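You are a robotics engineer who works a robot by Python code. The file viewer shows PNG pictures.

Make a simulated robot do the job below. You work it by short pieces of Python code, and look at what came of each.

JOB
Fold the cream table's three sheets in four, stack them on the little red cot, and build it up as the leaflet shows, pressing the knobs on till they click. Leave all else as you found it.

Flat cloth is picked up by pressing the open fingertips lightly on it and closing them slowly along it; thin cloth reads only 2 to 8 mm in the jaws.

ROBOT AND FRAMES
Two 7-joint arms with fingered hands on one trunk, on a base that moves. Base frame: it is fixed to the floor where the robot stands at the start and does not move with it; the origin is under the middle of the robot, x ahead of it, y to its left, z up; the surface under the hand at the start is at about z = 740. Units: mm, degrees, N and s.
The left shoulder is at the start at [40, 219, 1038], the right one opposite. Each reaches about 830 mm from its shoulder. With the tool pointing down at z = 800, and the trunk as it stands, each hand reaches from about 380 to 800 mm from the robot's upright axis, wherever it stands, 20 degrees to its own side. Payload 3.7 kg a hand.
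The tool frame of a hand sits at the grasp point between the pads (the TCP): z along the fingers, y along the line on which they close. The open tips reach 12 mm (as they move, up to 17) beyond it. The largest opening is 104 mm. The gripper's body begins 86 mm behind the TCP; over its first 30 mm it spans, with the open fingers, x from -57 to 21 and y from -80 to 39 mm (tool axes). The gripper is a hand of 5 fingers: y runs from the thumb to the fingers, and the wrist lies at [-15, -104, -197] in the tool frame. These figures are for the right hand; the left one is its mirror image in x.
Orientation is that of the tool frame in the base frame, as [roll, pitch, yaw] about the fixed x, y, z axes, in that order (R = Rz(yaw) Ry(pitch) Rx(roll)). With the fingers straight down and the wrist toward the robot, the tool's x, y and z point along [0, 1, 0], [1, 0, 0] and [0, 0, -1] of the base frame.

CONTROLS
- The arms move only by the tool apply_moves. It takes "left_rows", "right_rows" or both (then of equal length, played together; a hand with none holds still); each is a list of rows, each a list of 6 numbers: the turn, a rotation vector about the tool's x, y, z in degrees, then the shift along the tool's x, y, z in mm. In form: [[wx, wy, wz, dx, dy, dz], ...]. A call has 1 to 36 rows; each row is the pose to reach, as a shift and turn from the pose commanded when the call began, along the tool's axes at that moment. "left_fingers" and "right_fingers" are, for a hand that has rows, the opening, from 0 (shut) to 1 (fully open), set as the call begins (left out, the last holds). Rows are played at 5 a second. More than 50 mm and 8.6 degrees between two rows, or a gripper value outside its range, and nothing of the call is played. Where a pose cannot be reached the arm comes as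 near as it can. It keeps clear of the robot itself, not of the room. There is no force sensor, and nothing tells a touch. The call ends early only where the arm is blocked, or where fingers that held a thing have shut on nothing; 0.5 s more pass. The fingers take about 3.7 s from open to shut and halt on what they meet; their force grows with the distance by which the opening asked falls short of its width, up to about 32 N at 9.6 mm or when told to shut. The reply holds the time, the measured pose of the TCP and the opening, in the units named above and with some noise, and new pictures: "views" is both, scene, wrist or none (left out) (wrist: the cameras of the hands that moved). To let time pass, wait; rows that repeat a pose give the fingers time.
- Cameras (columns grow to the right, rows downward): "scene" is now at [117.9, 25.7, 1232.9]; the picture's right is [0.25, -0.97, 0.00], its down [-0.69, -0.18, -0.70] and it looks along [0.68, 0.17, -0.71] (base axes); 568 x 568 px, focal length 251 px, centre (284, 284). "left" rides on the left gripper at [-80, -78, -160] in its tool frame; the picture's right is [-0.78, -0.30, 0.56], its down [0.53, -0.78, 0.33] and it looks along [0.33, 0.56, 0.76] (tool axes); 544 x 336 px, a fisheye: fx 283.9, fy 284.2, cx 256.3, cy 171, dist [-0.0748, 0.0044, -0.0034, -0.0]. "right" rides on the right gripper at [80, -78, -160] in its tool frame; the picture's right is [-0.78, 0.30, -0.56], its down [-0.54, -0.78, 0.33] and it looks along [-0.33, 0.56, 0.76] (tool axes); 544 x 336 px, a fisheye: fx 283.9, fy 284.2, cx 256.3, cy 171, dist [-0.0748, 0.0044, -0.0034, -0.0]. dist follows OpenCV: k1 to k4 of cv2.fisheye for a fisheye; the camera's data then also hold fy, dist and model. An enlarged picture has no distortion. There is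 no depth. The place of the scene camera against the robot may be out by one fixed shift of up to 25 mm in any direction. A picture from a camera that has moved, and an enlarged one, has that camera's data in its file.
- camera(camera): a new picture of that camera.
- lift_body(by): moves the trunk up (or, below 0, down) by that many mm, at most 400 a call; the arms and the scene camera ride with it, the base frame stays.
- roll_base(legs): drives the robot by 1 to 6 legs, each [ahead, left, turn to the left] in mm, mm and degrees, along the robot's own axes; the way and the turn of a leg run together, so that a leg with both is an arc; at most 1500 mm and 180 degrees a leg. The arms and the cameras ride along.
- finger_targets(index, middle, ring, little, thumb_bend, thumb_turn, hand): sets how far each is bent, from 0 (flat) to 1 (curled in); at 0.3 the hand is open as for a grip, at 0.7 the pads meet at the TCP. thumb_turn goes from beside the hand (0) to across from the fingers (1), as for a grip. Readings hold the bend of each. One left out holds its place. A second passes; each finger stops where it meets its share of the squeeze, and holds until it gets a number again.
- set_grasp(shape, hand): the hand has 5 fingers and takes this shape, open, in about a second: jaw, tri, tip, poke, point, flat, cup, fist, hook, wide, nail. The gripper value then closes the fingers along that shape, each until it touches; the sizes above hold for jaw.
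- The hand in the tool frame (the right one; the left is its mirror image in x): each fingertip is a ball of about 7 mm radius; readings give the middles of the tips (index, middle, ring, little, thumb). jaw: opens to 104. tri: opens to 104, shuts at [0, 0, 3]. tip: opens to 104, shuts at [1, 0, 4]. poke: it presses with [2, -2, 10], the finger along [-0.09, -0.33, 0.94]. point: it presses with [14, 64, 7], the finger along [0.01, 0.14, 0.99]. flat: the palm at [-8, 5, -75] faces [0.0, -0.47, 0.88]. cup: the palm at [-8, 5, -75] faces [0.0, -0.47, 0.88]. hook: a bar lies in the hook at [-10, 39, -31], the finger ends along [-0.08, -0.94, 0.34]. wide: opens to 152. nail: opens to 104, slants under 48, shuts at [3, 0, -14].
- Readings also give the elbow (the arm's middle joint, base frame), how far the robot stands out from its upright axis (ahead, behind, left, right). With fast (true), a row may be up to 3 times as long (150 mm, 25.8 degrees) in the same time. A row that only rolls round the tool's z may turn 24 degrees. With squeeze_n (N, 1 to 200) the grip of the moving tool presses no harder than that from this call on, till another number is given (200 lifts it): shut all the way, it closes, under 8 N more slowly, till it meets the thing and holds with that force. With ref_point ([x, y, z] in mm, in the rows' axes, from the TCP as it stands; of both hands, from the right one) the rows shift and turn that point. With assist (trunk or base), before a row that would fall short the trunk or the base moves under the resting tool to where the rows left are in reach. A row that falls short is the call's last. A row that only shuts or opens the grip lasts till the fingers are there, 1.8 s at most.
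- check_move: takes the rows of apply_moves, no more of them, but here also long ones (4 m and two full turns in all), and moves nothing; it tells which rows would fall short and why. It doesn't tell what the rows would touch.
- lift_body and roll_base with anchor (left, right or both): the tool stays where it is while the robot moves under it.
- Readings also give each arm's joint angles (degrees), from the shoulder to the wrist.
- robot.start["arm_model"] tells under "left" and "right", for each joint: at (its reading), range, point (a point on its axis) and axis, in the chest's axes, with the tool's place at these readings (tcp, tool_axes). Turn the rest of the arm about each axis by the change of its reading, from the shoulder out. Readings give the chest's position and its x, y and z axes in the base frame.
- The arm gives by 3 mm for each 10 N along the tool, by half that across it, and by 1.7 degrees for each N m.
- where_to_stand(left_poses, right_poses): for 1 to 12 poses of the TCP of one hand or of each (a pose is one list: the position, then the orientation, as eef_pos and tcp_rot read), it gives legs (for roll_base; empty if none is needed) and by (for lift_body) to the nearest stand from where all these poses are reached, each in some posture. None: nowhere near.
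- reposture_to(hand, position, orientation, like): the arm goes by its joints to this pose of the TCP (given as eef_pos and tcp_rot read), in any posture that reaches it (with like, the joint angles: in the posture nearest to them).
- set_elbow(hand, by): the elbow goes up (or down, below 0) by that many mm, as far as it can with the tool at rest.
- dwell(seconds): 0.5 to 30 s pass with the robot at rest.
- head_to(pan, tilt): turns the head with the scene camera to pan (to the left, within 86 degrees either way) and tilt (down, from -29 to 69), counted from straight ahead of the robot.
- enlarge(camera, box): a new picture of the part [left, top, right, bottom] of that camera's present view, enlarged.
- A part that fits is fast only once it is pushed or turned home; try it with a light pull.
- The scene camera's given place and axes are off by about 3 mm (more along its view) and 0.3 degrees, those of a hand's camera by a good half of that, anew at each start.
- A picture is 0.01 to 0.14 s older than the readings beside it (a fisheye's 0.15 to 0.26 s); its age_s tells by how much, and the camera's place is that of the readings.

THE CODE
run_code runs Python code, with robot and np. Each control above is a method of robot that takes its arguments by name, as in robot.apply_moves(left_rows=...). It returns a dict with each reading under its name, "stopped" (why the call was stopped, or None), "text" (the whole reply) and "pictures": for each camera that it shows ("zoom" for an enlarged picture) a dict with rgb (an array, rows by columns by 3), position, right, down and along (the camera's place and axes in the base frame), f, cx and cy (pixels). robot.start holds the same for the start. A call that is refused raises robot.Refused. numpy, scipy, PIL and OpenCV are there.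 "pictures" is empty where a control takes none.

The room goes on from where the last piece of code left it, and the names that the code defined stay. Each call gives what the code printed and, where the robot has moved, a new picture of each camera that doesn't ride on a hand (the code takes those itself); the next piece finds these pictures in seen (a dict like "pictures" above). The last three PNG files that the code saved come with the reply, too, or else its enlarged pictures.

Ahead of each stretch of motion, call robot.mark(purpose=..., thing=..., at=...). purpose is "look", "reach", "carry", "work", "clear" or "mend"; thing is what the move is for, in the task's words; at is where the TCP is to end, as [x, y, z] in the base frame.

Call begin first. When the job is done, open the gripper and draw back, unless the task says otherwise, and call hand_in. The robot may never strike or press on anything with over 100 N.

Request:
begin()

```text
The code runs in /workdir/runs/start0.
clock: 0.0
left_eef_pos: [478.9, 358.2, 962.2]
left_tcp_rot: [-179.8, -0.1, 90.2]
left_gripper_width: 103.7
left_shape: jaw
left_bend: [0.3, 0.3, 0.3, 0.3, 0.3, 0.97]
left_fingertips: [[-6.1, 58.2, 3.6], [10.5, 58.4, 4.2], [28.6, 60.2, -0.2], [43.1, 56.2, -19.4], [0.6, -58.8, 2.2]]
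left_joint angles: [61.1, 63.3, -27.2, 109.2, 66.6, -97.5, 29.5]
left_elbow: [181.0, 498.1, 980.1]
right_eef_pos: [553.9, -93.7, 986.0]
right_tcp_rot: [180.0, 0.4, 90.4]
right_gripper_width: 103.7
right_shape: jaw
right_bend: [0.3, 0.3, 0.3, 0.3, 0.3, 0.97]
right_fingertips: [[5.8, 57.7, 2.8], [-11.1, 59.3, 3.9], [-28.2, 59.0, 0.0], [-42.8, 57.0, -18.9], [-0.5, -59.0, 1.7]]
right_joint angles: [92.6, 27.1, -65.9, 93.7, -120.1, 97.7, -122.6]
right_elbow: [330.1, -348.1, 1059.1]
trunk travel left (down, up): [-275.0, 197.0]
robot x, y, heading: [0.5, -0.0, -0.3]
stands out: [630.0, 410.0, 580.0, 420.0]
chest position: [1.9, 1.1, 1037.1]
chest axes: [[1.0, 0.0, -0.0018], [0.0, 1.0, -0.0012], [0.0018, 0.0012, 1.0]]
head pan, tilt: [14.3, 45.2]
at 0 s; pictures: scene
```

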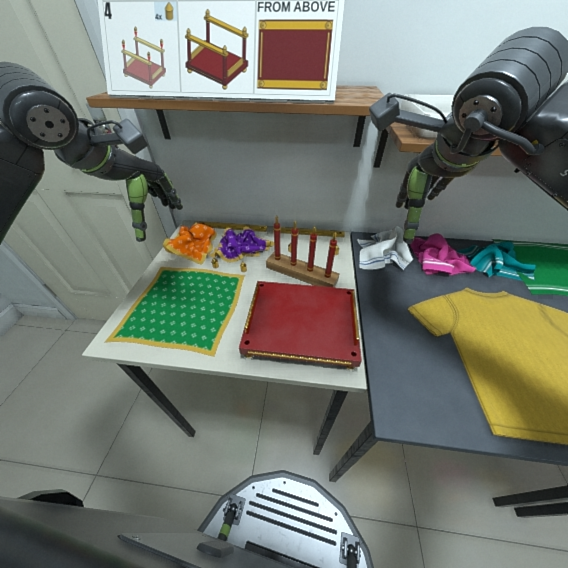

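```python
print(robot.start.keys())
print(robot.start['arm_model'])
from PIL import Image
def zoom(box,name,cam='scene'):
    r=robot.enlarge(camera=cam,box=box)
    p=r['pictures']['zoom']
    Image.fromarray(p['rgb']).save(name)
    return p
z1=zoom([90,0,360,120],'a.png')
z2=zoom([150,200,370,380],'b.png')
z3=zoom([70,200,270,380],'c.png')
print({k:v for k,v in z1.items() if k!='rgb'}, z1['rgb'].shape)
```

```text
dict_keys(['stopped', 'text', 'clock', 'left_eef_pos', 'left_tcp_rot', 'left_gripper_width', 'left_shape', 'left_bend', 'left_fingertips', 'left_joint angles', 'left_elbow', 'right_eef_pos', 'right_tcp_rot', 'right_gripper_width', 'right_shape', 'right_bend', 'right_fingertips', 'right_joint angles', 'right_elbow', 'trunk travel left (down, up)', 'robot x, y, heading', 'stands out', 'chest position', 'chest axes', 'head pan, tilt', 'pictures', 'arm_model'])
{'left': {'at': [61.05, 63.27, -27.15, 109.18, 66.63, -97.47, 29.51], 'range': [[-66.0, 170.0], [-23.0, 147.0], [-147.0, 147.0], [2.0, 144.0], [-164.0, 164.0], [-115.0, 115.0], [-172.0, 172.0]], 'point': [[38.2, 149.4, 0.8], [38.2, 217.9, 0.9], [75.6, 302.9, -19.6], [178.8, 497.2, -55.9], [248.9, 467.0, 2.0], [371.0, 369.8, 125.7], [404.1, 370.1, 81.7]], 'axis': [[0.0, -1.0, -0.0012], [0.4825, -0.001, 0.8759], [-0.394, -0.8934, 0.216], [0.4759, -0.3993, -0.7836], [-0.6132, 0.488, -0.6211], [-0.39, -0.8709, -0.2992], [-0.6013, -0.0052, 0.799]], 'slides': [False, False, False, False, False, False, False], 'tcp': [475.4, 355.9, -71.7], 'tool_axes': [[-0.0042, 1.0, 0.0034], [1.0, 0.0042, -0.0006], [-0.0006, 0.0034, -1.0]]}, 'right': {'at': [92.63, 27.13, -65.89, 93.7, -120.08, 97.65, -122.59], 'range': [[-66.0, 170.0], [-23.0, 147.0], [-147.0, 147.0], [2.0, 144.0], [-164.0, 164.0], [-115.0, 115.0], [-172.0,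 172.0]], 'point': [[38.2, -151.8, 0.5], [38.2, -220.4, 0.4], [122.8, -263.8, 4.4], [328.1, -348.8, 22.2], [378.0, -278.2, 63.5], [445.3, -111.0, 148.1], [478.6, -110.9, 104.3]], 'axis': [[0.0, -1.0, -0.0012], [0.0476, 0.0012, -0.9989], [0.889, -0.4561, 0.0418], [-0.2295, -0.3646, 0.9024], [0.338, 0.8396, 0.4252], [-0.6748, 0.5311, -0.5124], [0.6052, 0.0009, -0.7961]], 'slides': [False, False, False, False, False, False, False], 'tcp': [550.5, -96.1, -48.7], 'tool_axes': [[-0.0076, 1.0, -0.0047], [1.0, 0.0076, 0.0043], [0.0043, -0.0046, -1.0]]}}
{'position': array([ 117.9,   25.7, 1232.9]), 'right': array([ 2.464e-01, -9.692e-01,  7.000e-04]), 'down': array([-0.6892, -0.1757, -0.7029]), 'along': array([ 0.6813,  0.1727, -0.7113]), 'f': 528.9, 'cx': 408.1, 'cy': 597.5, 'age_s': 0.042} (568, 568, 3)
at 0 s; pictures: a.png, b.png, c.png
```

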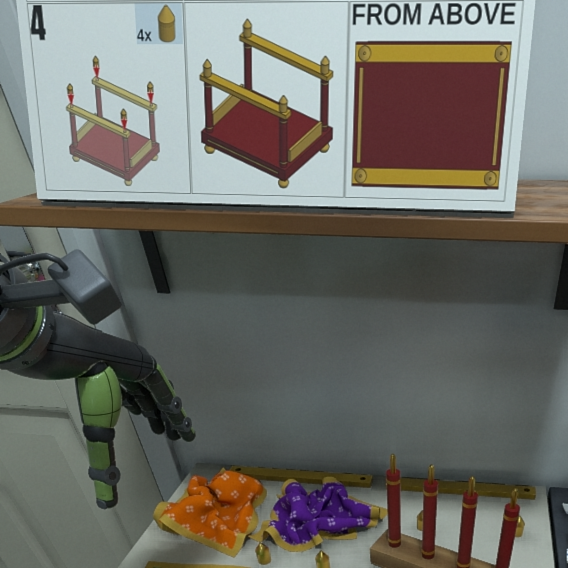

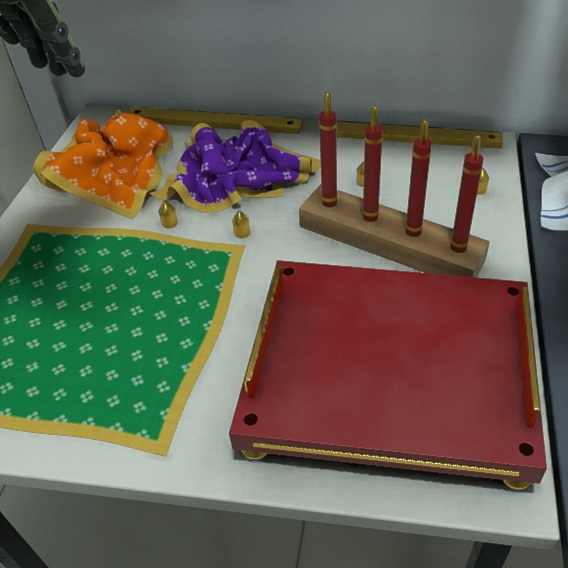

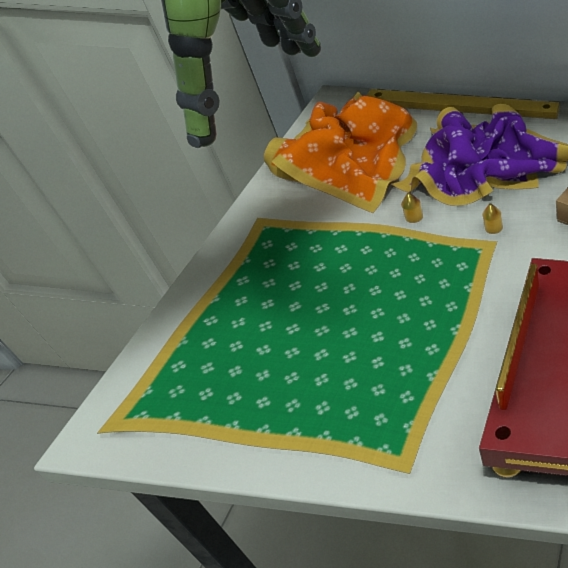

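```python
robot.mark(purpose='look',thing='leaflet',at=[478.9,358.2,962.2])
r=robot.head_to(pan=20,tilt=12)
print(r['text'])
```

```text
clock: 1.4
left_eef_pos: [479.2, 357.9, 961.8]
left_tcp_rot: [-179.7, 0.0, 90.2]
left_gripper_width: 103.7
left_shape: jaw
left_bend: [0.3, 0.3, 0.3, 0.3, 0.3, 0.97]
left_fingertips: [[-6.1, 58.2, 3.6], [10.5, 58.4, 4.2], [28.6, 60.2, -0.2], [43.1, 56.2, -19.4], [0.6, -58.8, 2.2]]
left_joint angles: [61.0, 63.2, -27.2, 109.1, 66.6, -97.5, 29.5]
left_elbow: [181.0, 498.1, 980.1]
right_eef_pos: [554.2, -93.9, 985.9]
right_tcp_rot: [180.0, 0.5, 90.4]
right_gripper_width: 103.7
right_shape: jaw
right_bend: [0.3, 0.3, 0.3, 0.3, 0.3, 0.97]
right_fingertips: [[5.8, 57.7, 2.8], [-11.1, 59.3, 3.9], [-28.2, 59.0, 0.0], [-42.8, 57.0, -18.9], [-0.5, -59.0, 1.7]]
right_joint angles: [92.7, 27.1, -65.9, 93.6, -120.1, 97.7, -122.7]
right_elbow: [329.9, -347.1, 1059.0]
trunk travel left (down, up): [-275.0, 197.0]
robot x, y, heading: [0.5, -0.0, -0.3]
stands out: [630.0, 410.0, 580.0, 420.0]
chest position: [1.8, 1.1, 1037.1]
chest axes: [[1.0, 0.0, -0.0018], [0.0, 1.0, -0.0012], [0.0018, 0.0012, 1.0]]
head pan, tilt: [20.0, 12.1]
at 1 s; pictures: scene
```

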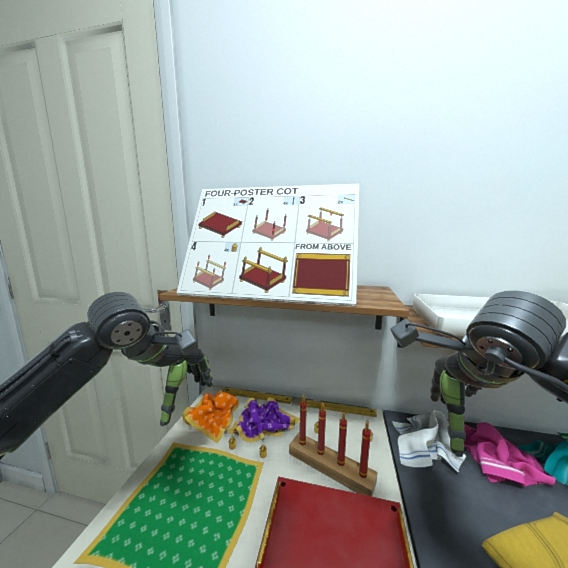

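```python
zA=zoom([175,150,365,340],'a.png')
zB=zoom([195,180,295,280],'b.png')
zC=zoom([265,180,365,280],'c.png')
sc_up=seen['scene']
```

```text
at 1 s; pictures: a.png, b.png, c.png
```

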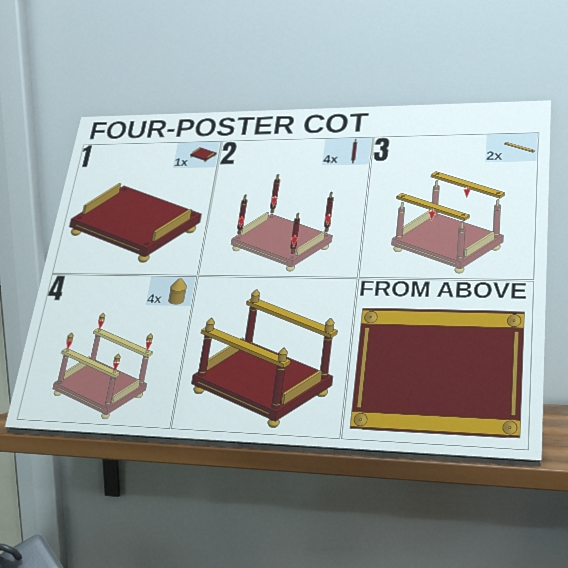

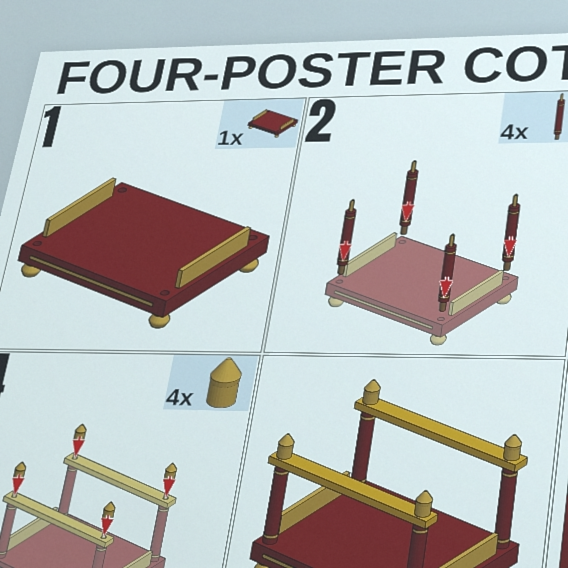

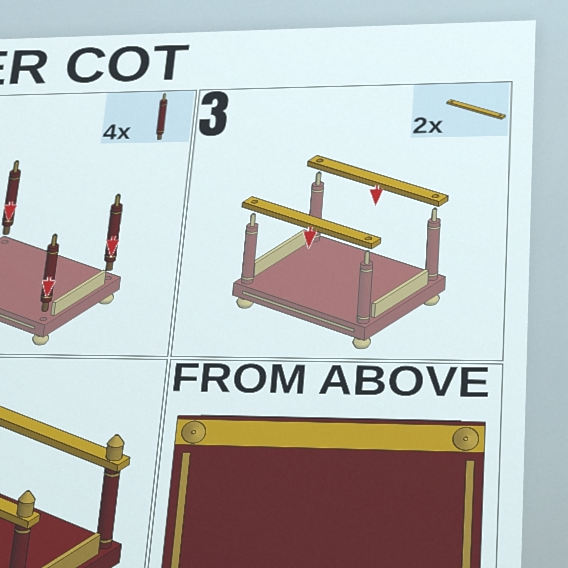

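```python
import cv2, time
from scipy.spatial.transform import Rotation as Rot
robot.mark(purpose='look',thing='sheets and cot parts',at=[478.9,358.2,962.2])
r=robot.head_to(pan=20,tilt=48)
sc0=r['pictures']['scene']
def ray(p,u,v):
    u=np.asarray(u,float); v=np.asarray(v,float)
    if 'dist' in p and p.get('dist') is not None and np.any(np.array(p['dist'])!=0):
        K=np.array([[p['f'],0,p['cx']],[0,p.get('fy',p['f']),p['cy']],[0,0,1.]])
        xy=cv2.fisheye.undistortPoints(np.array([[[u,v]]],float),K,np.array(p['dist'],float))[0,0]
        x,y=xy
    else:
        x=(u-p['cx'])/p['f']; y=(v-p['cy'])/p.get('fy',p['f'])
    d=np.array(p['along'])+x*np.array(p['right'])+y*np.array(p['down'])
    return np.array(p['position'],float),d/np.linalg.norm(d)
def onz(p,u,v,z):
    o,d=ray(p,u,v); return o+d*(z-o[2])/d[2]
def proj(p,P):
    P=np.atleast_2d(np.array(P,float))-np.array(p['position'])
    X=np.stack([P@np.array(p['right']),P@np.array(p['down']),P@np.array(p['along'])],1)
    if 'dist' in p and p.get('dist') is not None and np.any(np.array(p['dist'])!=0):
        rr=np.hypot(X[:,0],X[:,1])+1e-9
        th=np.arctan2(rr,X[:,2]); k=p['dist']
        td=th*(1+k[0]*th**2+k[1]*th**4+k[2]*th**6+k[3]*th**8)
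        return np.stack([p['cx']+p['f']*td*X[:,0]/rr,p['cy']+p.get('fy',p['f'])*td*X[:,1]/rr],1)
    return np.stack([p['cx']+p['f']*X[:,0]/X[:,2],p['cy']+p.get('fy',p['f'])*X[:,1]/X[:,2]],1)
def tri(obs):
    A=np.zeros((3,3));b=np.zeros(3);R=[]
    for p,u,v in obs:
        o,d=ray(p,u,v);M=np.eye(3)-np.outer(d,d);A+=M;b+=M@o;R.append((o,M))
    X=np.linalg.solve(A,b)
    return X,[round(float(np.linalg.norm(M@(X-o))),1) for o,M in R]
def ortho(p,x0,x1,y0,y1,z,s=2,grid=50):
    xs=np.arange(x1,x0,-1/s); ys=np.arange(y1,y0,-1/s)
    X,Y=np.meshgrid(xs,ys,indexing='ij')
    uv=proj(p,np.stack([X.ravel(),Y.ravel(),np.full(X.size,z)],1)).astype(np.float32)
    im=cv2.remap(np.ascontiguousarray(p['rgb']),uv[:,0].reshape(X.shape),uv[:,1].reshape(X.shape),cv2.INTER_CUBIC)
    if grid:
        for x in range(int(np.ceil(x0/grid)*grid),int(x1)+1,grid):
            rr=int(round((x1-x)*s)); 
            if 0<=rr<im.shape[0]: im[rr,::4]=(0,255,255); cv2.putText(im,str(x),(2,rr-2),0,0.4,(255,0,0),1)
        for y in range(int(np.ceil(y0/grid)*grid),int(y1)+1,grid):
            c=int(round((y1-y)*s))
            if 0<=c<im.shape[1]: im[::4,c]=(0,255,255); cv2.putText(im,str(y),(c+2,12),0,0.4,(255,0,0),1)
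    return im
def save(im,n): Image.fromarray(im).save(n)
zT=zoom([90,180,400,490],'a.png')
save(ortho(zT,300,900,-100,600,740,s=1.5),'b.png')
pl=robot.camera(camera='left')['pictures']['left']; pr=robot.camera(camera='right')['pictures']['right']
save(np.vstack([pl['rgb'],pr['rgb']]),'c.png')
print({k:v for k,v in pl.items() if k!='rgb'})
```

```text
{'position': array([ 403.5,  276.2, 1123.1]), 'right': array([-0.2952, -0.7772, -0.5556]), 'down': array([-0.7806,  0.5316, -0.3288]), 'along': array([ 0.5509,  0.3367, -0.7637]), 'f': 283.9, 'cx': 256.3, 'cy': 171.0, 'fy': 284.2, 'dist': array([-0.0748,  0.0044, -0.0034, -0.    ]), 'model': 'fisheye', 'age_s': 0.212}
at 3 s; pictures: scene, a.png, b.png, c.png
```

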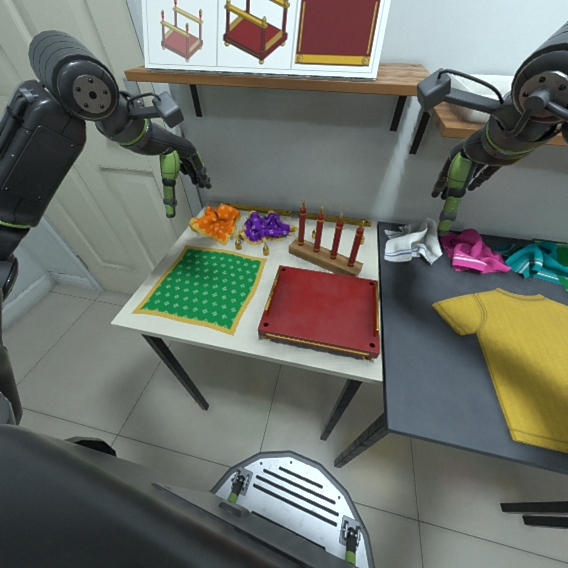

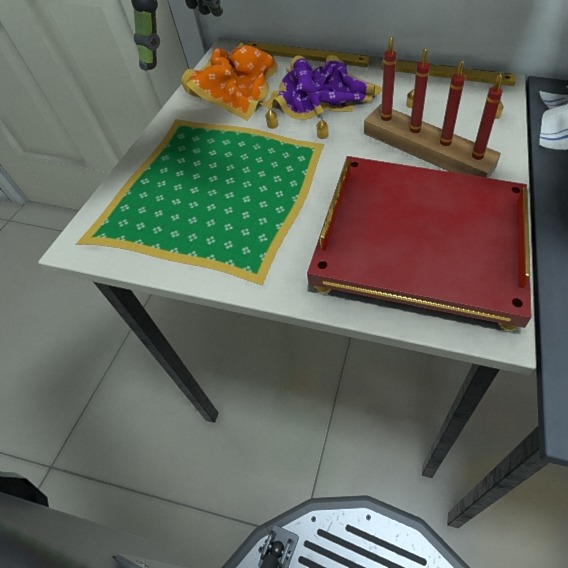

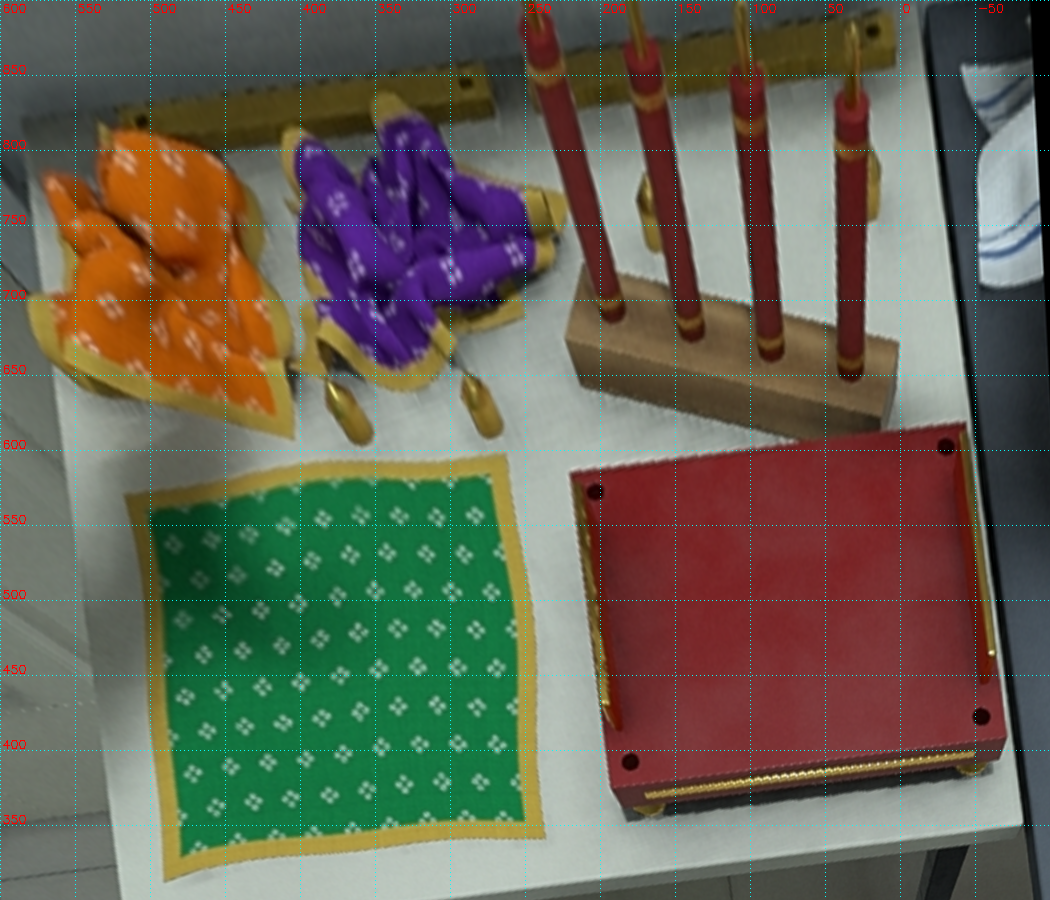

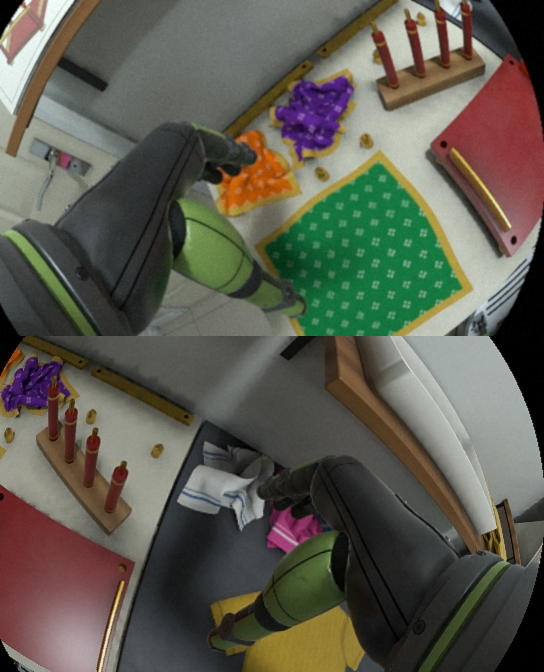

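```python
zl1=zoom([240,100,480,336],'a.png','left')
zl2=zoom([340,0,544,260],'b.png','left')
zr1=zoom([0,0,200,260],'c.png','right')
for z in (zl1,zl2,zr1): print({k:v for k,v in z.items() if k!='rgb'},z['rgb'].shape)
```

```text
{'position': array([ 403.5,  276.2, 1123.1]), 'right': array([-0.2952, -0.7772, -0.5556]), 'down': array([-0.7806,  0.5316, -0.3288]), 'along': array([ 0.5509,  0.3367, -0.7637]), 'f': 354.2, 'cx': 23.6, 'cy': 144.3, 'age_s': 0.212} (544, 544, 3)
{'position': array([ 403.5,  276.2, 1123.1]), 'right': array([-0.2952, -0.7772, -0.5556]), 'down': array([-0.7806,  0.5316, -0.3288]), 'along': array([ 0.5509,  0.3367, -0.7637]), 'f': 126.8, 'cx': 271.8, 'cy': 271.8, 'age_s': 0.212} (544, 544, 3)
{'position': array([ 476.5,  -13.5, 1144.9]), 'right': array([ 0.3016, -0.7695,  0.5629]), 'down': array([-0.7727, -0.5433, -0.3285]), 'along': array([ 0.5586, -0.3358, -0.7584]), 'f': 201.4, 'cx': 431.8, 'cy': 431.8, 'age_s': 0.196} (544, 544, 3)
at 3 s; pictures: a.png, b.png, c.png
```

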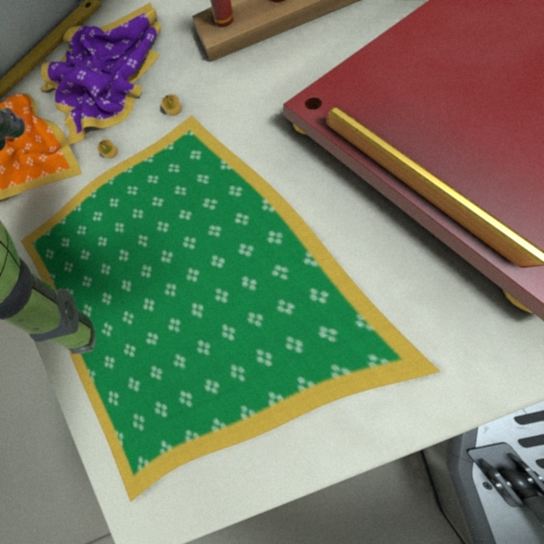

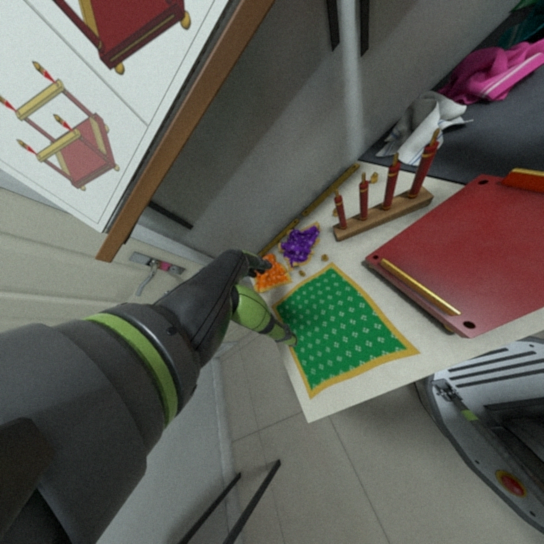

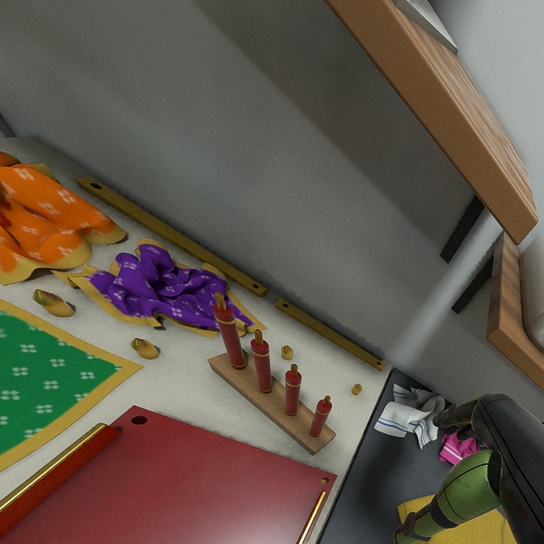

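```python
def zat(cam,P,half=60,base=None):
    # enlarged picture round a 3D point
    if base is None: base=robot.camera(camera=cam)['pictures'][cam]
    P=np.array(P,float)
    uv=proj(base,P)[0]
    dist=np.linalg.norm(P-base['position'])
    h=half/dist*base['f']
    if cam=='scene':
        c=np.dot((P-base['position'])/dist,base['along']); h/=c**1.5
    H,W=base['rgb'].shape[:2]
    box=[max(0,uv[0]-h),max(0,uv[1]-h),min(W,uv[0]+h),min(H,uv[1]+h)]
    return robot.enlarge(camera=cam,box=[int(round(b)) for b in box])['pictures']['zoom']
print(tri([(zl1,191,116),(zr1,144,366)]), tri([(zl1,313,103),(zr1,139,420)]))
print(tri([(zl1,191,116),(zr1,144,366),(zT,323,144)]), tri([(zl1,313,103),(zr1,139,420),(zT,354,164)]))
za=zat('left',[590,240,750],70,pl); zb=zat('right',[590,240,750],70,pr); zc=zat('scene',[590,240,750],70,sc0)
save(za['rgb'],'a.png');save(zb['rgb'],'b.png');save(zc['rgb'],'c.png')
```

```text
(array([583.02012451, 248.03222475, 741.47402639]), [1.2, 1.2]) (array([515.7815969 , 173.62463   , 788.27212392]), [1.5, 1.5])
(array([580.61490037, 249.89411365, 751.17969636]), [1.2, 7.4, 8.3]) (array([514.78569554, 176.57643414, 796.30137857]), [0.3, 6.9, 7.1])
at 3 s; pictures: a.png, b.png, c.png
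```

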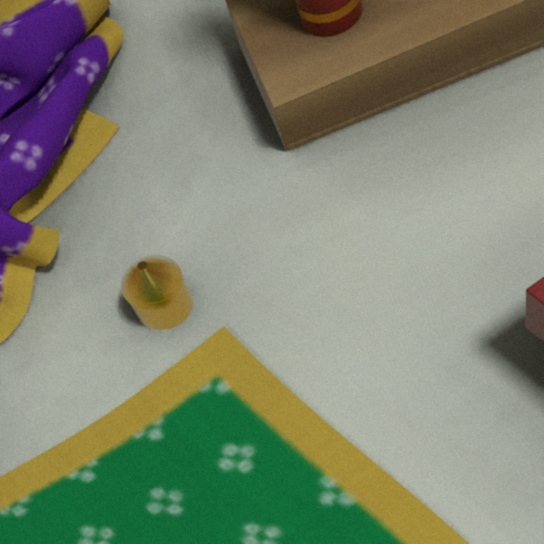

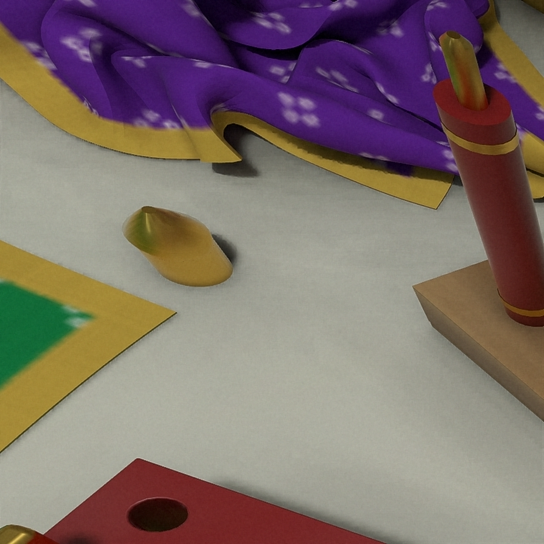

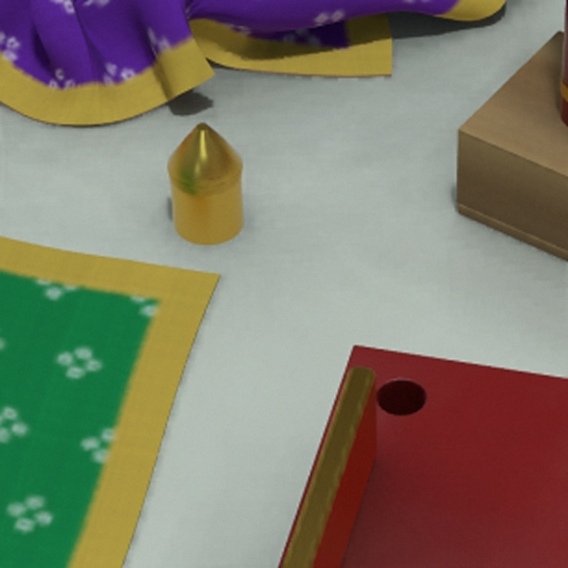

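```python
C=[((224,326),(177,313),(220,274)),((119,127),(437,209),(391,75)),((272,105),(413,287),(459,130)),((527,291),(137,458),(355,346)),((142,265),(148,209),(203,124))]
PP=[]
for a,b,c in C:
    X,e=tri([(za,*a),(zb,*b)]); o,d=ray(zc,*c); v=X-o; perp=v-d*(v@d)
    print(X.round(1),e,perp.round(1)); PP.append((X,o,d))
def tipsW(r,hand):
    R=Rot.from_euler('xyz',r[hand+'_tcp_rot'],degrees=True).as_matrix()
    return np.array(r[hand+'_eef_pos'])+np.array(r[hand+'_fingertips'])@R.T
r=robot.camera(camera='scene'); print(r.keys())
tl=tipsW(robot.start,'left'); tr=tipsW(robot.start,'right'); print(tl,tr)
zs=[]
for T,n in ((tl,'a.png'),(tr,'b.png')):
    z=zat('scene',T[[0,4]].mean(0),75,sc0); im=z['rgb'].copy(); zs.append(z)
    for q in proj(z,T): cv2.circle(im,tuple(int(x) for x in q),3,(255,0,0),-1)
    print(proj(z,T).round())
    save(im,n)
```

```text
[582.8 246.8 743. ] [1.6, 1.6] [-3.9 -9.5 -8.3]
[672.1 234.7 743.1] [1.1, 1.1] [-3.7 -8.6 -8.2]
[625.8 199.4 770.6] [1.8, 1.8] [-3.6 -8.7 -7.5]
[527.4 189.2 787.7] [1.2, 1.2] [-4.  -9.4 -7.5]
[600.6 257.5 774.2] [1.4, 1.4] [-3.7 -9.  -8.8]
dict_keys(['stopped', 'text', 'taken', 'pictures'])
[[537.10799436 352.30979494 958.38622531]
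 [537.24794916 368.91140774 957.8145042 ]
 [539.00013207 387.00993827 962.23977797]
 [535.0167036  401.462565   981.4789016 ]
 [420.09093053 358.59820102 960.20631394]] [[ 611.55824004  -87.51701101  983.15957692]
 [ 613.27623508 -104.41269652  982.17758703]
 [ 613.09542895 -121.48673123  986.19687154]
 [ 611.19648046 -135.96803957 1005.19833736]
 [ 494.90501119  -94.62373784  984.30353206]]
[[405. 189.]
 [357. 182.]
 [305. 155.]
 [239.  90.]
 [146. 391.]]
[[260. 186.]
 [317. 196.]
 [383. 195.]
 [471. 148.]
 [309. 405.]]
at 3 s; pictures: a.png, b.png
```

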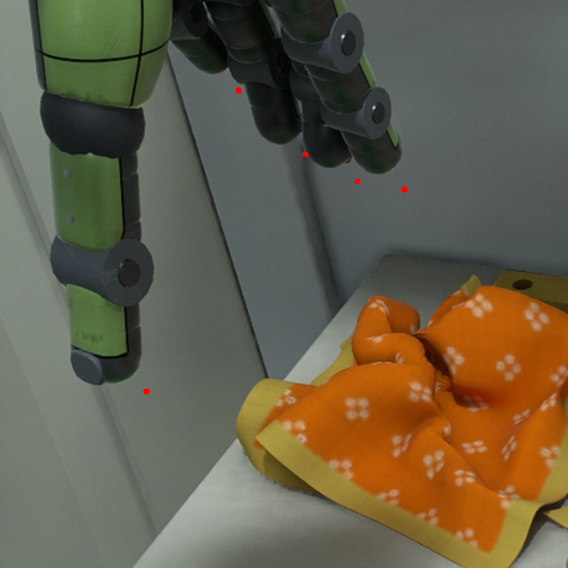

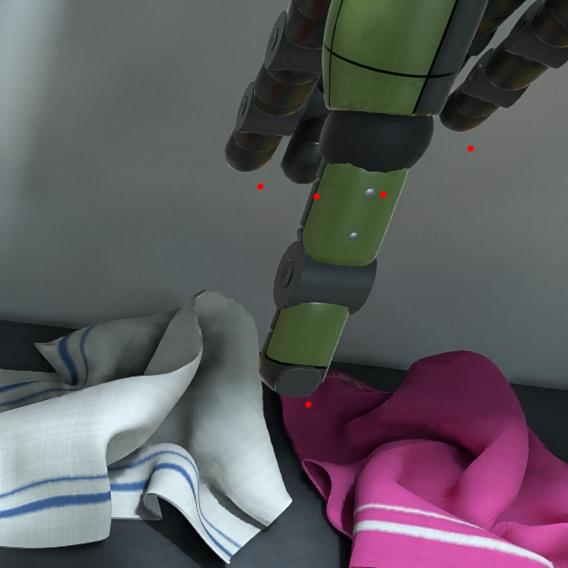

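```python
obs=list(PP)
for z,X,uv in [(zs[0],tl[0],(376,150)),(zs[0],tl[1],(326,143)),(zs[0],tl[2],(279,120)),(zs[0],tl[4],(113,357)),(zs[1],tr[0],(249,149)),(zs[1],tr[4],(293,368)),(zs[1],tr[3],(464,110))]:
    o,d=ray(z,*uv); obs.append((X,o,d))
A=np.zeros((3,3));b=np.zeros(3)
for X,o,d in obs:
    M=np.eye(3)-np.outer(d,d);A+=M;b+=M@(X-o)
OFF=np.linalg.solve(A,b);print(OFF)
for X,o,d in obs:
    M=np.eye(3)-np.outer(d,d);print((M@(X-o-OFF)).round(1))
HEAD=[0.0]
def fix(p):
    q=dict(p); q['position']=np.array(p['position'])+Rot.from_euler('z',HEAD[0],degrees=True).apply(OFF); return q
save(ortho(fix(zT),280,880,-120,600,742,s=1.5),'a.png')
```

```text
[ -0.9679557   -7.72785366 -10.0704313 ]
[-0.4 -0.6 -0.7]
[-0.2  0.1 -0.2]
[ 0.1 -0.   0.1]
[-0.2 -0.5 -0.4]
[-0.5 -0.2 -0.7]
[-0.1 -0.2 -0.4]
[ 0.4 -0.7 -0.3]
[-0.1  0.7  0.9]
[0.7 0.6 1.6]
[-0.2  0.1 -0.5]
[ 0.4 -0.2  0.7]
[ 0.2  0.9 -0.2]
at 3 s; pictures: a.png
```

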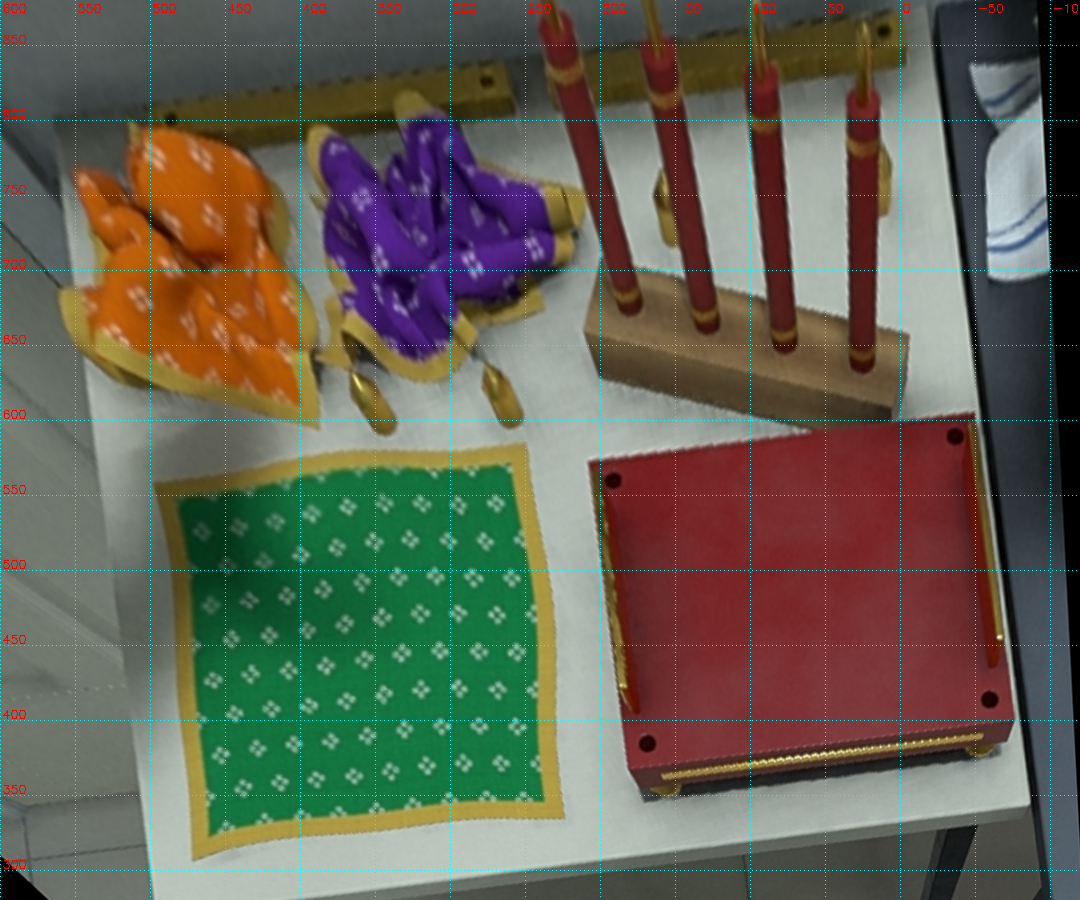

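```python
s0=fix(robot.start['pictures']['scene']); s1=fix(sc0); su=fix(sc_up)
print('floor bars left',onz(zl2,240,476,0),onz(zl2,278,462,0))
print('floor bars right',onz(s0,495,501,0),onz(s0,516,512,0))
print('table legs',onz(fix(zT),213,420,0),onz(fix(zT),428,476,0),onz(fix(zT),455,525,0))
for z in (150,250,350): print('base front',onz(fix(zT),352,496,z))
print('shelf left front corner',tri([(zl2,100,258),(s1,126,73)]))
print('shelf right',tri([(zr1,537,222),(s1,432,84)]))
zb_=robot.enlarge(camera='left',box=[0,0,544,336])['pictures']['zoom']; save(zb_['rgb'],'a.png')
zb2=robot.enlarge(camera='scene',box=[100,0,500,400])['pictures']['zoom']; save(zb2['rgb'],'b.png')
import os; print(os.cpu_count())
```

```text
floor bars left [-211.79866046 1626.90750199    0.        ] [-151.40340197 1234.89468231    0.        ]
floor bars right [ 389.08650466 -717.53423225    0.        ] [ 374.20575917 -781.19477707    0.        ]
table legs [306.04078788 468.69566027   0.        ] [370.68174261 -56.03974813   0.        ] [ 301.75506725 -132.75357529    0.        ]
base front [255.05552416  85.37676267 150.        ]
base front [241.56118991  79.84277578 250.        ]
base front [228.06685566  74.30878888 350.        ]
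shelf left front corner (array([ 601.91964581,  532.36022463, 1127.39868326]), [0.8, 0.8])
shelf right (array([ 647.1498473 ,  -27.01079823, 1133.10863481]), [6.0, 6.0])
2
at 3 s; pictures: a.png, b.png
```

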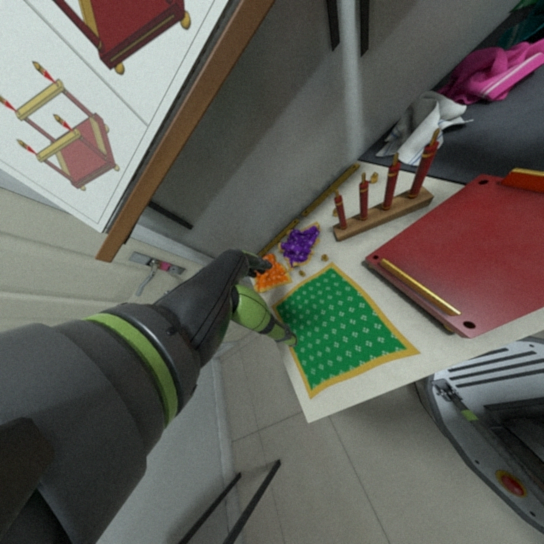

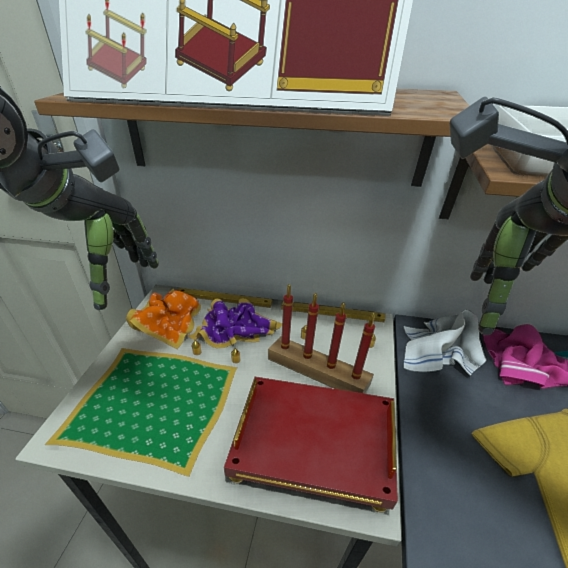

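```python
from scipy.optimize import least_squares
TH=6.6
RT=Rot.from_euler('z',TH,degrees=True)
def W(u,v,z): return RT.apply([u,v,z])
def U(P): return RT.inv().apply(P)
R0=Rot.from_matrix(np.array([[0,1,0],[1,0,0],[0,0,-1.]]).T)
def ori(yaw=0,tilt=0,roll=0):
    # yaw: against the table; tilt: fingers point away from the wrist; roll: about the pinch line (+ = wrist leans to the right)
    return Rot.from_euler('z',TH+yaw,degrees=True)*Rot.from_euler('x',roll,degrees=True)*Rot.from_euler('y',-tilt,degrees=True)*R0
AM=robot.start['arm_model']
def fk(hand,q):
    m=AM[hand]; R=np.eye(3); t=np.zeros(3); pts=[]
    for i in range(7):
        a=np.array(m['axis'][i]); a/=np.linalg.norm(a); p=np.array(m['point'][i])
        pts.append(R@p+t)
        th=np.radians(q[i]-m['at'][i]); K=np.array([[0,-a[2],a[1]],[a[2],0,-a[0]],[-a[1],a[0],0]])
        Ri=np.eye(3)+np.sin(th)*K+(1-np.cos(th))*K@K
        t=R@(p-Ri@p)+t; R=R@Ri
    return R@np.array(m['tcp'])+t, R@np.array(m['tool_axes']).T, np.array(pts)
def ik(hand,P,Rw,stand,q0,w=0.05,margin=4):
    # stand=(u,v,heading against the table,chest z)
    Rc=Rot.from_euler('z',TH+stand[2],degrees=True); c=W(stand[0],stand[1],stand[3])
    p=Rc.inv().apply(np.array(P)-c); Rt=(Rc.inv()*Rw).as_matrix()
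    rg=np.array(AM[hand]['range']); lo=rg[:,0]+margin; hi=rg[:,1]-margin
    q0=np.clip(np.array(q0,float),lo+.1,hi-.1)
    def f(q):
        t,R,_=fk(hand,q); return np.r_[t-p,Rot.from_matrix(R.T@Rt).as_rotvec()*300,w*(q-q0)]
    s=least_squares(f,q0,bounds=(lo,hi),max_nfev=60)
    return s.x,np.linalg.norm(s.fun[:3]),np.degrees(np.linalg.norm(s.fun[3:6])/300)
print(ori(0,30).as_matrix().round(2), ori(0,0,20).as_matrix().round(2))
for st in [(-50,307,0,1037),(-100,307,0,1037),(-50,307,0,1137)]:
  print(st)
  for h,v in (('left',420),('right',195)):
    for u,z,yaw in [(360,752,0),(484,752,0),(484,900,0),(600,752,0),(700,752,0),(800,752,0),(400,1050,0),(320,1020,0)]:
        q,e,a=ik(h,W(u,v,z),ori(yaw),st,AM[h]['at']); print(h,u,z,yaw,q.round(),round(e,1),round(a,1))
```

```text
[[-0.11  0.86  0.5 ]
 [ 0.99  0.1   0.06]
 [ 0.    0.5  -0.87]] [[-0.11  0.99 -0.04]
 [ 0.93  0.11  0.34]
 [ 0.34 -0.   -0.94]]
(-50, 307, 0, 1037)
left 360 752 0 [  40.   35.  -55.  130.   22. -101.   64.] 0.0 0.0
left 484 752 0 [ 50.  28. -53. 103.  27. -88.  53.] 0.0 0.0
left 484 900 0 [  68.   27.  -49.  104.   41. -103.   52.] 0.0 0.0
left 600 752 0 [ 61.  18. -54.  70.  31. -74.  40.] 0.1 0.0
left 700 752 0 [ 79.  -5. -52.   9.  41. -48.  16.] 6.7 0.8
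left 800 752 0 [ 78.  -5. -46.   8.  34. -40.  16.] 82.5 8.3
left 400 1050 0 [ 100.   33.  -59.  110.   73. -111.   68.] 0.0 0.0
left 320 1020 0 [ 103.   38.  -62.  128.   83. -111.   84.] 0.1 0.0
right 360 752 0 [  63.   42.  -81.  130. -148.   92.  -97.] 0.0 0.0
right 484 752 0 [  68.   35.  -78.  103. -142.   78. -112.] 0.0 0.0
right 484 900 0 [  83.   34.  -69.  104. -126.   92. -117.] 0.0 0.0
right 600 752 0 [  73.   22.  -76.   70. -136.   66. -128.] 0.0 0.0
right 700 752 0 [  80.   -5.  -69.    9. -123.   47. -162.] 7.0 0.8
right 800 752 0 [  80.   -4.  -70.    8. -123.   38. -162.] 82.9 8.3
right 400 1050 0 [ 100.   32.  -60.  110. -107.  111. -112.] 0.0 0.0
right 320 1020 0 [104.  37. -63. 128. -97. 111. -95.] 0.0 0.0
(-100, 307, 0, 1037)
left 360 752 0 [ 44.  33. -54. 120.  24. -96.  59.] 0.0 0.0
left 484 752 0 [ 54.  24. -53.  90.  28. -82.  48.] 0.0 0.0
left 484 900 0 [ 71.  23. -50.  92.  40. -97.  46.] 0.0 0.0
left 600 752 0 [ 67.  10. -54.  49.  33. -65.  33.] 0.1 0.0
left 700 752 0 [ 79.  -5. -48.   8.  37. -43.  16.] 43.8 4.7
left 800 752 0 [ 78.  -4. -46.   8.  34. -36.  16.] 122.8 11.6
left 400 1050 0 [  94.   28.  -55.  100.   63. -111.   58.] 0.0 0.0
left 320 1020 0 [  97.   36.  -60.  120.   74. -111.   75.] 0.1 0.0
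right 360 752 0 [  65.   40.  -79.  120. -145.   86. -103.] 0.0 0.0
right 484 752 0 [  70.   30.  -77.   90. -139.   73. -118.] 0.0 0.0
right 484 900 0 [  84.   30.  -70.   91. -127.   87. -124.] 0.0 0.0
right 600 752 0 [  75.   13.  -75.   49. -131.   59. -139.] 0.1 0.0
right 700 752 0 [  80.   -5.  -70.    8. -123.   42. -163.] 44.1 4.7
right 800 752 0 [  80.   -4.  -72.    8. -123.   35. -161.] 123.1 11.6
right 400 1050 0 [  99.   30.  -61.  100. -112.  107. -120.] 0.0 0.0
right 320 1020 0 [  98.   35.  -61.  119. -106.  111. -105.] 0.0 0.0
(-50, 307, 0, 1137)
left 360 752 0 [ 27.  35. -58. 120.   9. -85.  63.] 0.0 0.0
left 484 752 0 [ 40.  26. -55.  95.  18. -75.  53.] 0.0 0.0
left 484 900 0 [ 55.  28. -52. 105.  32. -93.  53.] 0.0 0.0
left 600 752 0 [ 53.  14. -55.  60.  25. -60.  40.] 0.1 0.0
left 700 752 0 [ 70.  -5. -54.   8.  38. -37.  19.] 24.7 2.3
left 800 752 0 [ 70.  -4. -46.   8.  30. -31.  18.] 103.6 8.7
left 400 1050 0 [  80.   34.  -55.  120.   58. -111.   69.] 0.0 0.0
left 320 1020 0 [  84.   39.  -63.  138.   65. -111.   86.] 0.1 0.0
right 360 752 0 [  62.   40.  -98.  120. -160.   78.  -88.] 0.1 0.0
right 484 752 0 [  59.   32.  -82.   94. -152.   68. -109.] 0.0 0.0
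right 484 900 0 [  73.   35.  -75.  105. -137.   83. -113.] 0.0 0.0
right 600 752 0 [  65.   18.  -80.   60. -141.   54. -127.] 0.1 0.0
right 700 752 0 [  71.   -5.  -72.    8. -125.   36. -159.] 25.0 2.4
right 800 752 0 [  72.   -4.  -75.    8. -123.   30. -158.] 103.9 8.7
right 400 1050 0 [  88.   37.  -65.  120. -117.  104. -107.] 0.0 0.0
right 320 1020 0 [  85.   39.  -65.  138. -115.  110.  -92.] 0.0 0.0
at 3 s; pictures: none, as the robot has not moved
```

```python
ST={}; CMD={}
def Rof(r,h): return Rot.from_euler('xyz',r[h+'_tcp_rot'],degrees=True)
def upd(r,sync=()):
    for k,v in r.items():
        if k not in('text','pictures'): ST[k]=v
    if 'robot x, y, heading' in r: HEAD[0]=r['robot x, y, heading'][2]
    for h in sync: CMD[h]=(np.array(r[h+'_eef_pos'],float),Rof(r,h))
    return r
upd(robot.start,('left','right'))
def stand():
    x,y,hd=ST['robot x, y, heading']; c=U(ST['chest position']); return (c[0],c[1],hd-TH,c[2])
def goto(u,v,hd=0,**kw):
    x,y,h=ST['robot x, y, heading']; T=W(u,v,0); dh=TH+hd-h
    d=Rot.from_euler('z',-(h+dh/2),degrees=True).apply(T-np.array([x,y,0]))
    if abs(dh)>1e-3: d=d*np.radians(dh/2)/np.sin(np.radians(dh/2))
    r=robot.roll_base(legs=[[float(d[0]),float(d[1]),float(dh)]],**kw); upd(r,('left','right'))
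    x,y,h=ST['robot x, y, heading']; print('base',U([x,y,0]).round(1),round(h-TH,2),r['stopped']); return r
def show(hs=('left','right')):
    for h in hs:
        P=np.array(ST[h+'_eef_pos']); R=Rof(ST,h)
        print(h,'tcp',U(P).round(1),'err',(U(P)-U(CMD[h][0])).round(1),round(np.degrees((R*CMD[h][1].inv()).magnitude()),1),'w',ST[h+'_gripper_width'],'q',np.round(ST[h+'_joint angles']),'elb',U(ST[h+'_elbow']).round())
    print('t',ST['clock'],'stopped',ST['stopped'],'chest',U(ST['chest position']).round(1))
def tips(h): return U(tipsW(ST,h))
def cam(c):
    p=robot.camera(camera=c)['pictures'][c]; return fix(p) if c=='scene' else p
def zu(c,Pu,half=60):
    base=cam(c); z=zat(c,W(*Pu),half,base); return fix(z) if c=='scene' else z
def orthoU(p,u0,u1,v0,v1,z,s=2,grid=50):
    us=np.arange(u1,u0,-1/s); vs=np.arange(v1,v0,-1/s)
    X,Y=np.meshgrid(us,vs,indexing='ij')
    P=RT.apply(np.stack([X.ravel(),Y.ravel(),np.full(X.size,float(z))],1))
    uv=proj(p,P).astype(np.float32)
    im=cv2.remap(np.ascontiguousarray(p['rgb']),uv[:,0].reshape(X.shape),uv[:,1].reshape(X.shape),cv2.INTER_CUBIC)
    if grid:
        for x in range(int(np.ceil(u0/grid)*grid),int(u1)+1,grid):
            rr=int(round((u1-x)*s))
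            if 0<=rr<im.shape[0]: im[rr,::5]=(0,255,255); cv2.putText(im,str(x),(2,rr-2),0,0.45,(255,0,0),1)
        for y in range(int(np.ceil(v0/grid)*grid),int(v1)+1,grid):
            c=int(round((v1-y)*s))
            if 0<=c<im.shape[1]: im[::5,c]=(0,255,255); cv2.putText(im,str(y),(c+2,12),0,0.45,(255,0,0),1)
    return im
def onzU(p,a,b,z): return U(onz(p,a,b,z))
def triU(obs):
    X,e=tri(obs); return U(X).round(1),e
save(orthoU(fix(zT),320,880,-140,500,742,s=1.6),'a.png')
robot.mark(purpose='reach',thing='green sheet',at=W(534,213,986).tolist())
goto(-20,307)
r=upd(robot.head_to(pan=0,tilt=48)); show()
zT2=zu('scene',(560,250,742),300); save(orthoU(zT2,320,880,-140,500,742,s=1.6),'b.png')
```

```text
base [-18.4 302.    0. ] 0.2 None
left tcp [456.6 663.5 961.8] err [ 0.3 -0.5 -0.1] 0.1 w 103.7 q [ 61.  63. -27. 109.  67. -97.  29.] elb [157. 802. 980.]
right tcp [532.8 211.1 985.9] err [ 0.1 -0.7 -0.4] 0.0 w 103.7 q [  93.   27.  -66.   94. -120.   98. -123.] elb [ 309.  -43. 1059.]
t 6.6 stopped None chest [ -19.6  304.9 1037.1]
at 7 s; pictures: scene, a.png, b.png
```

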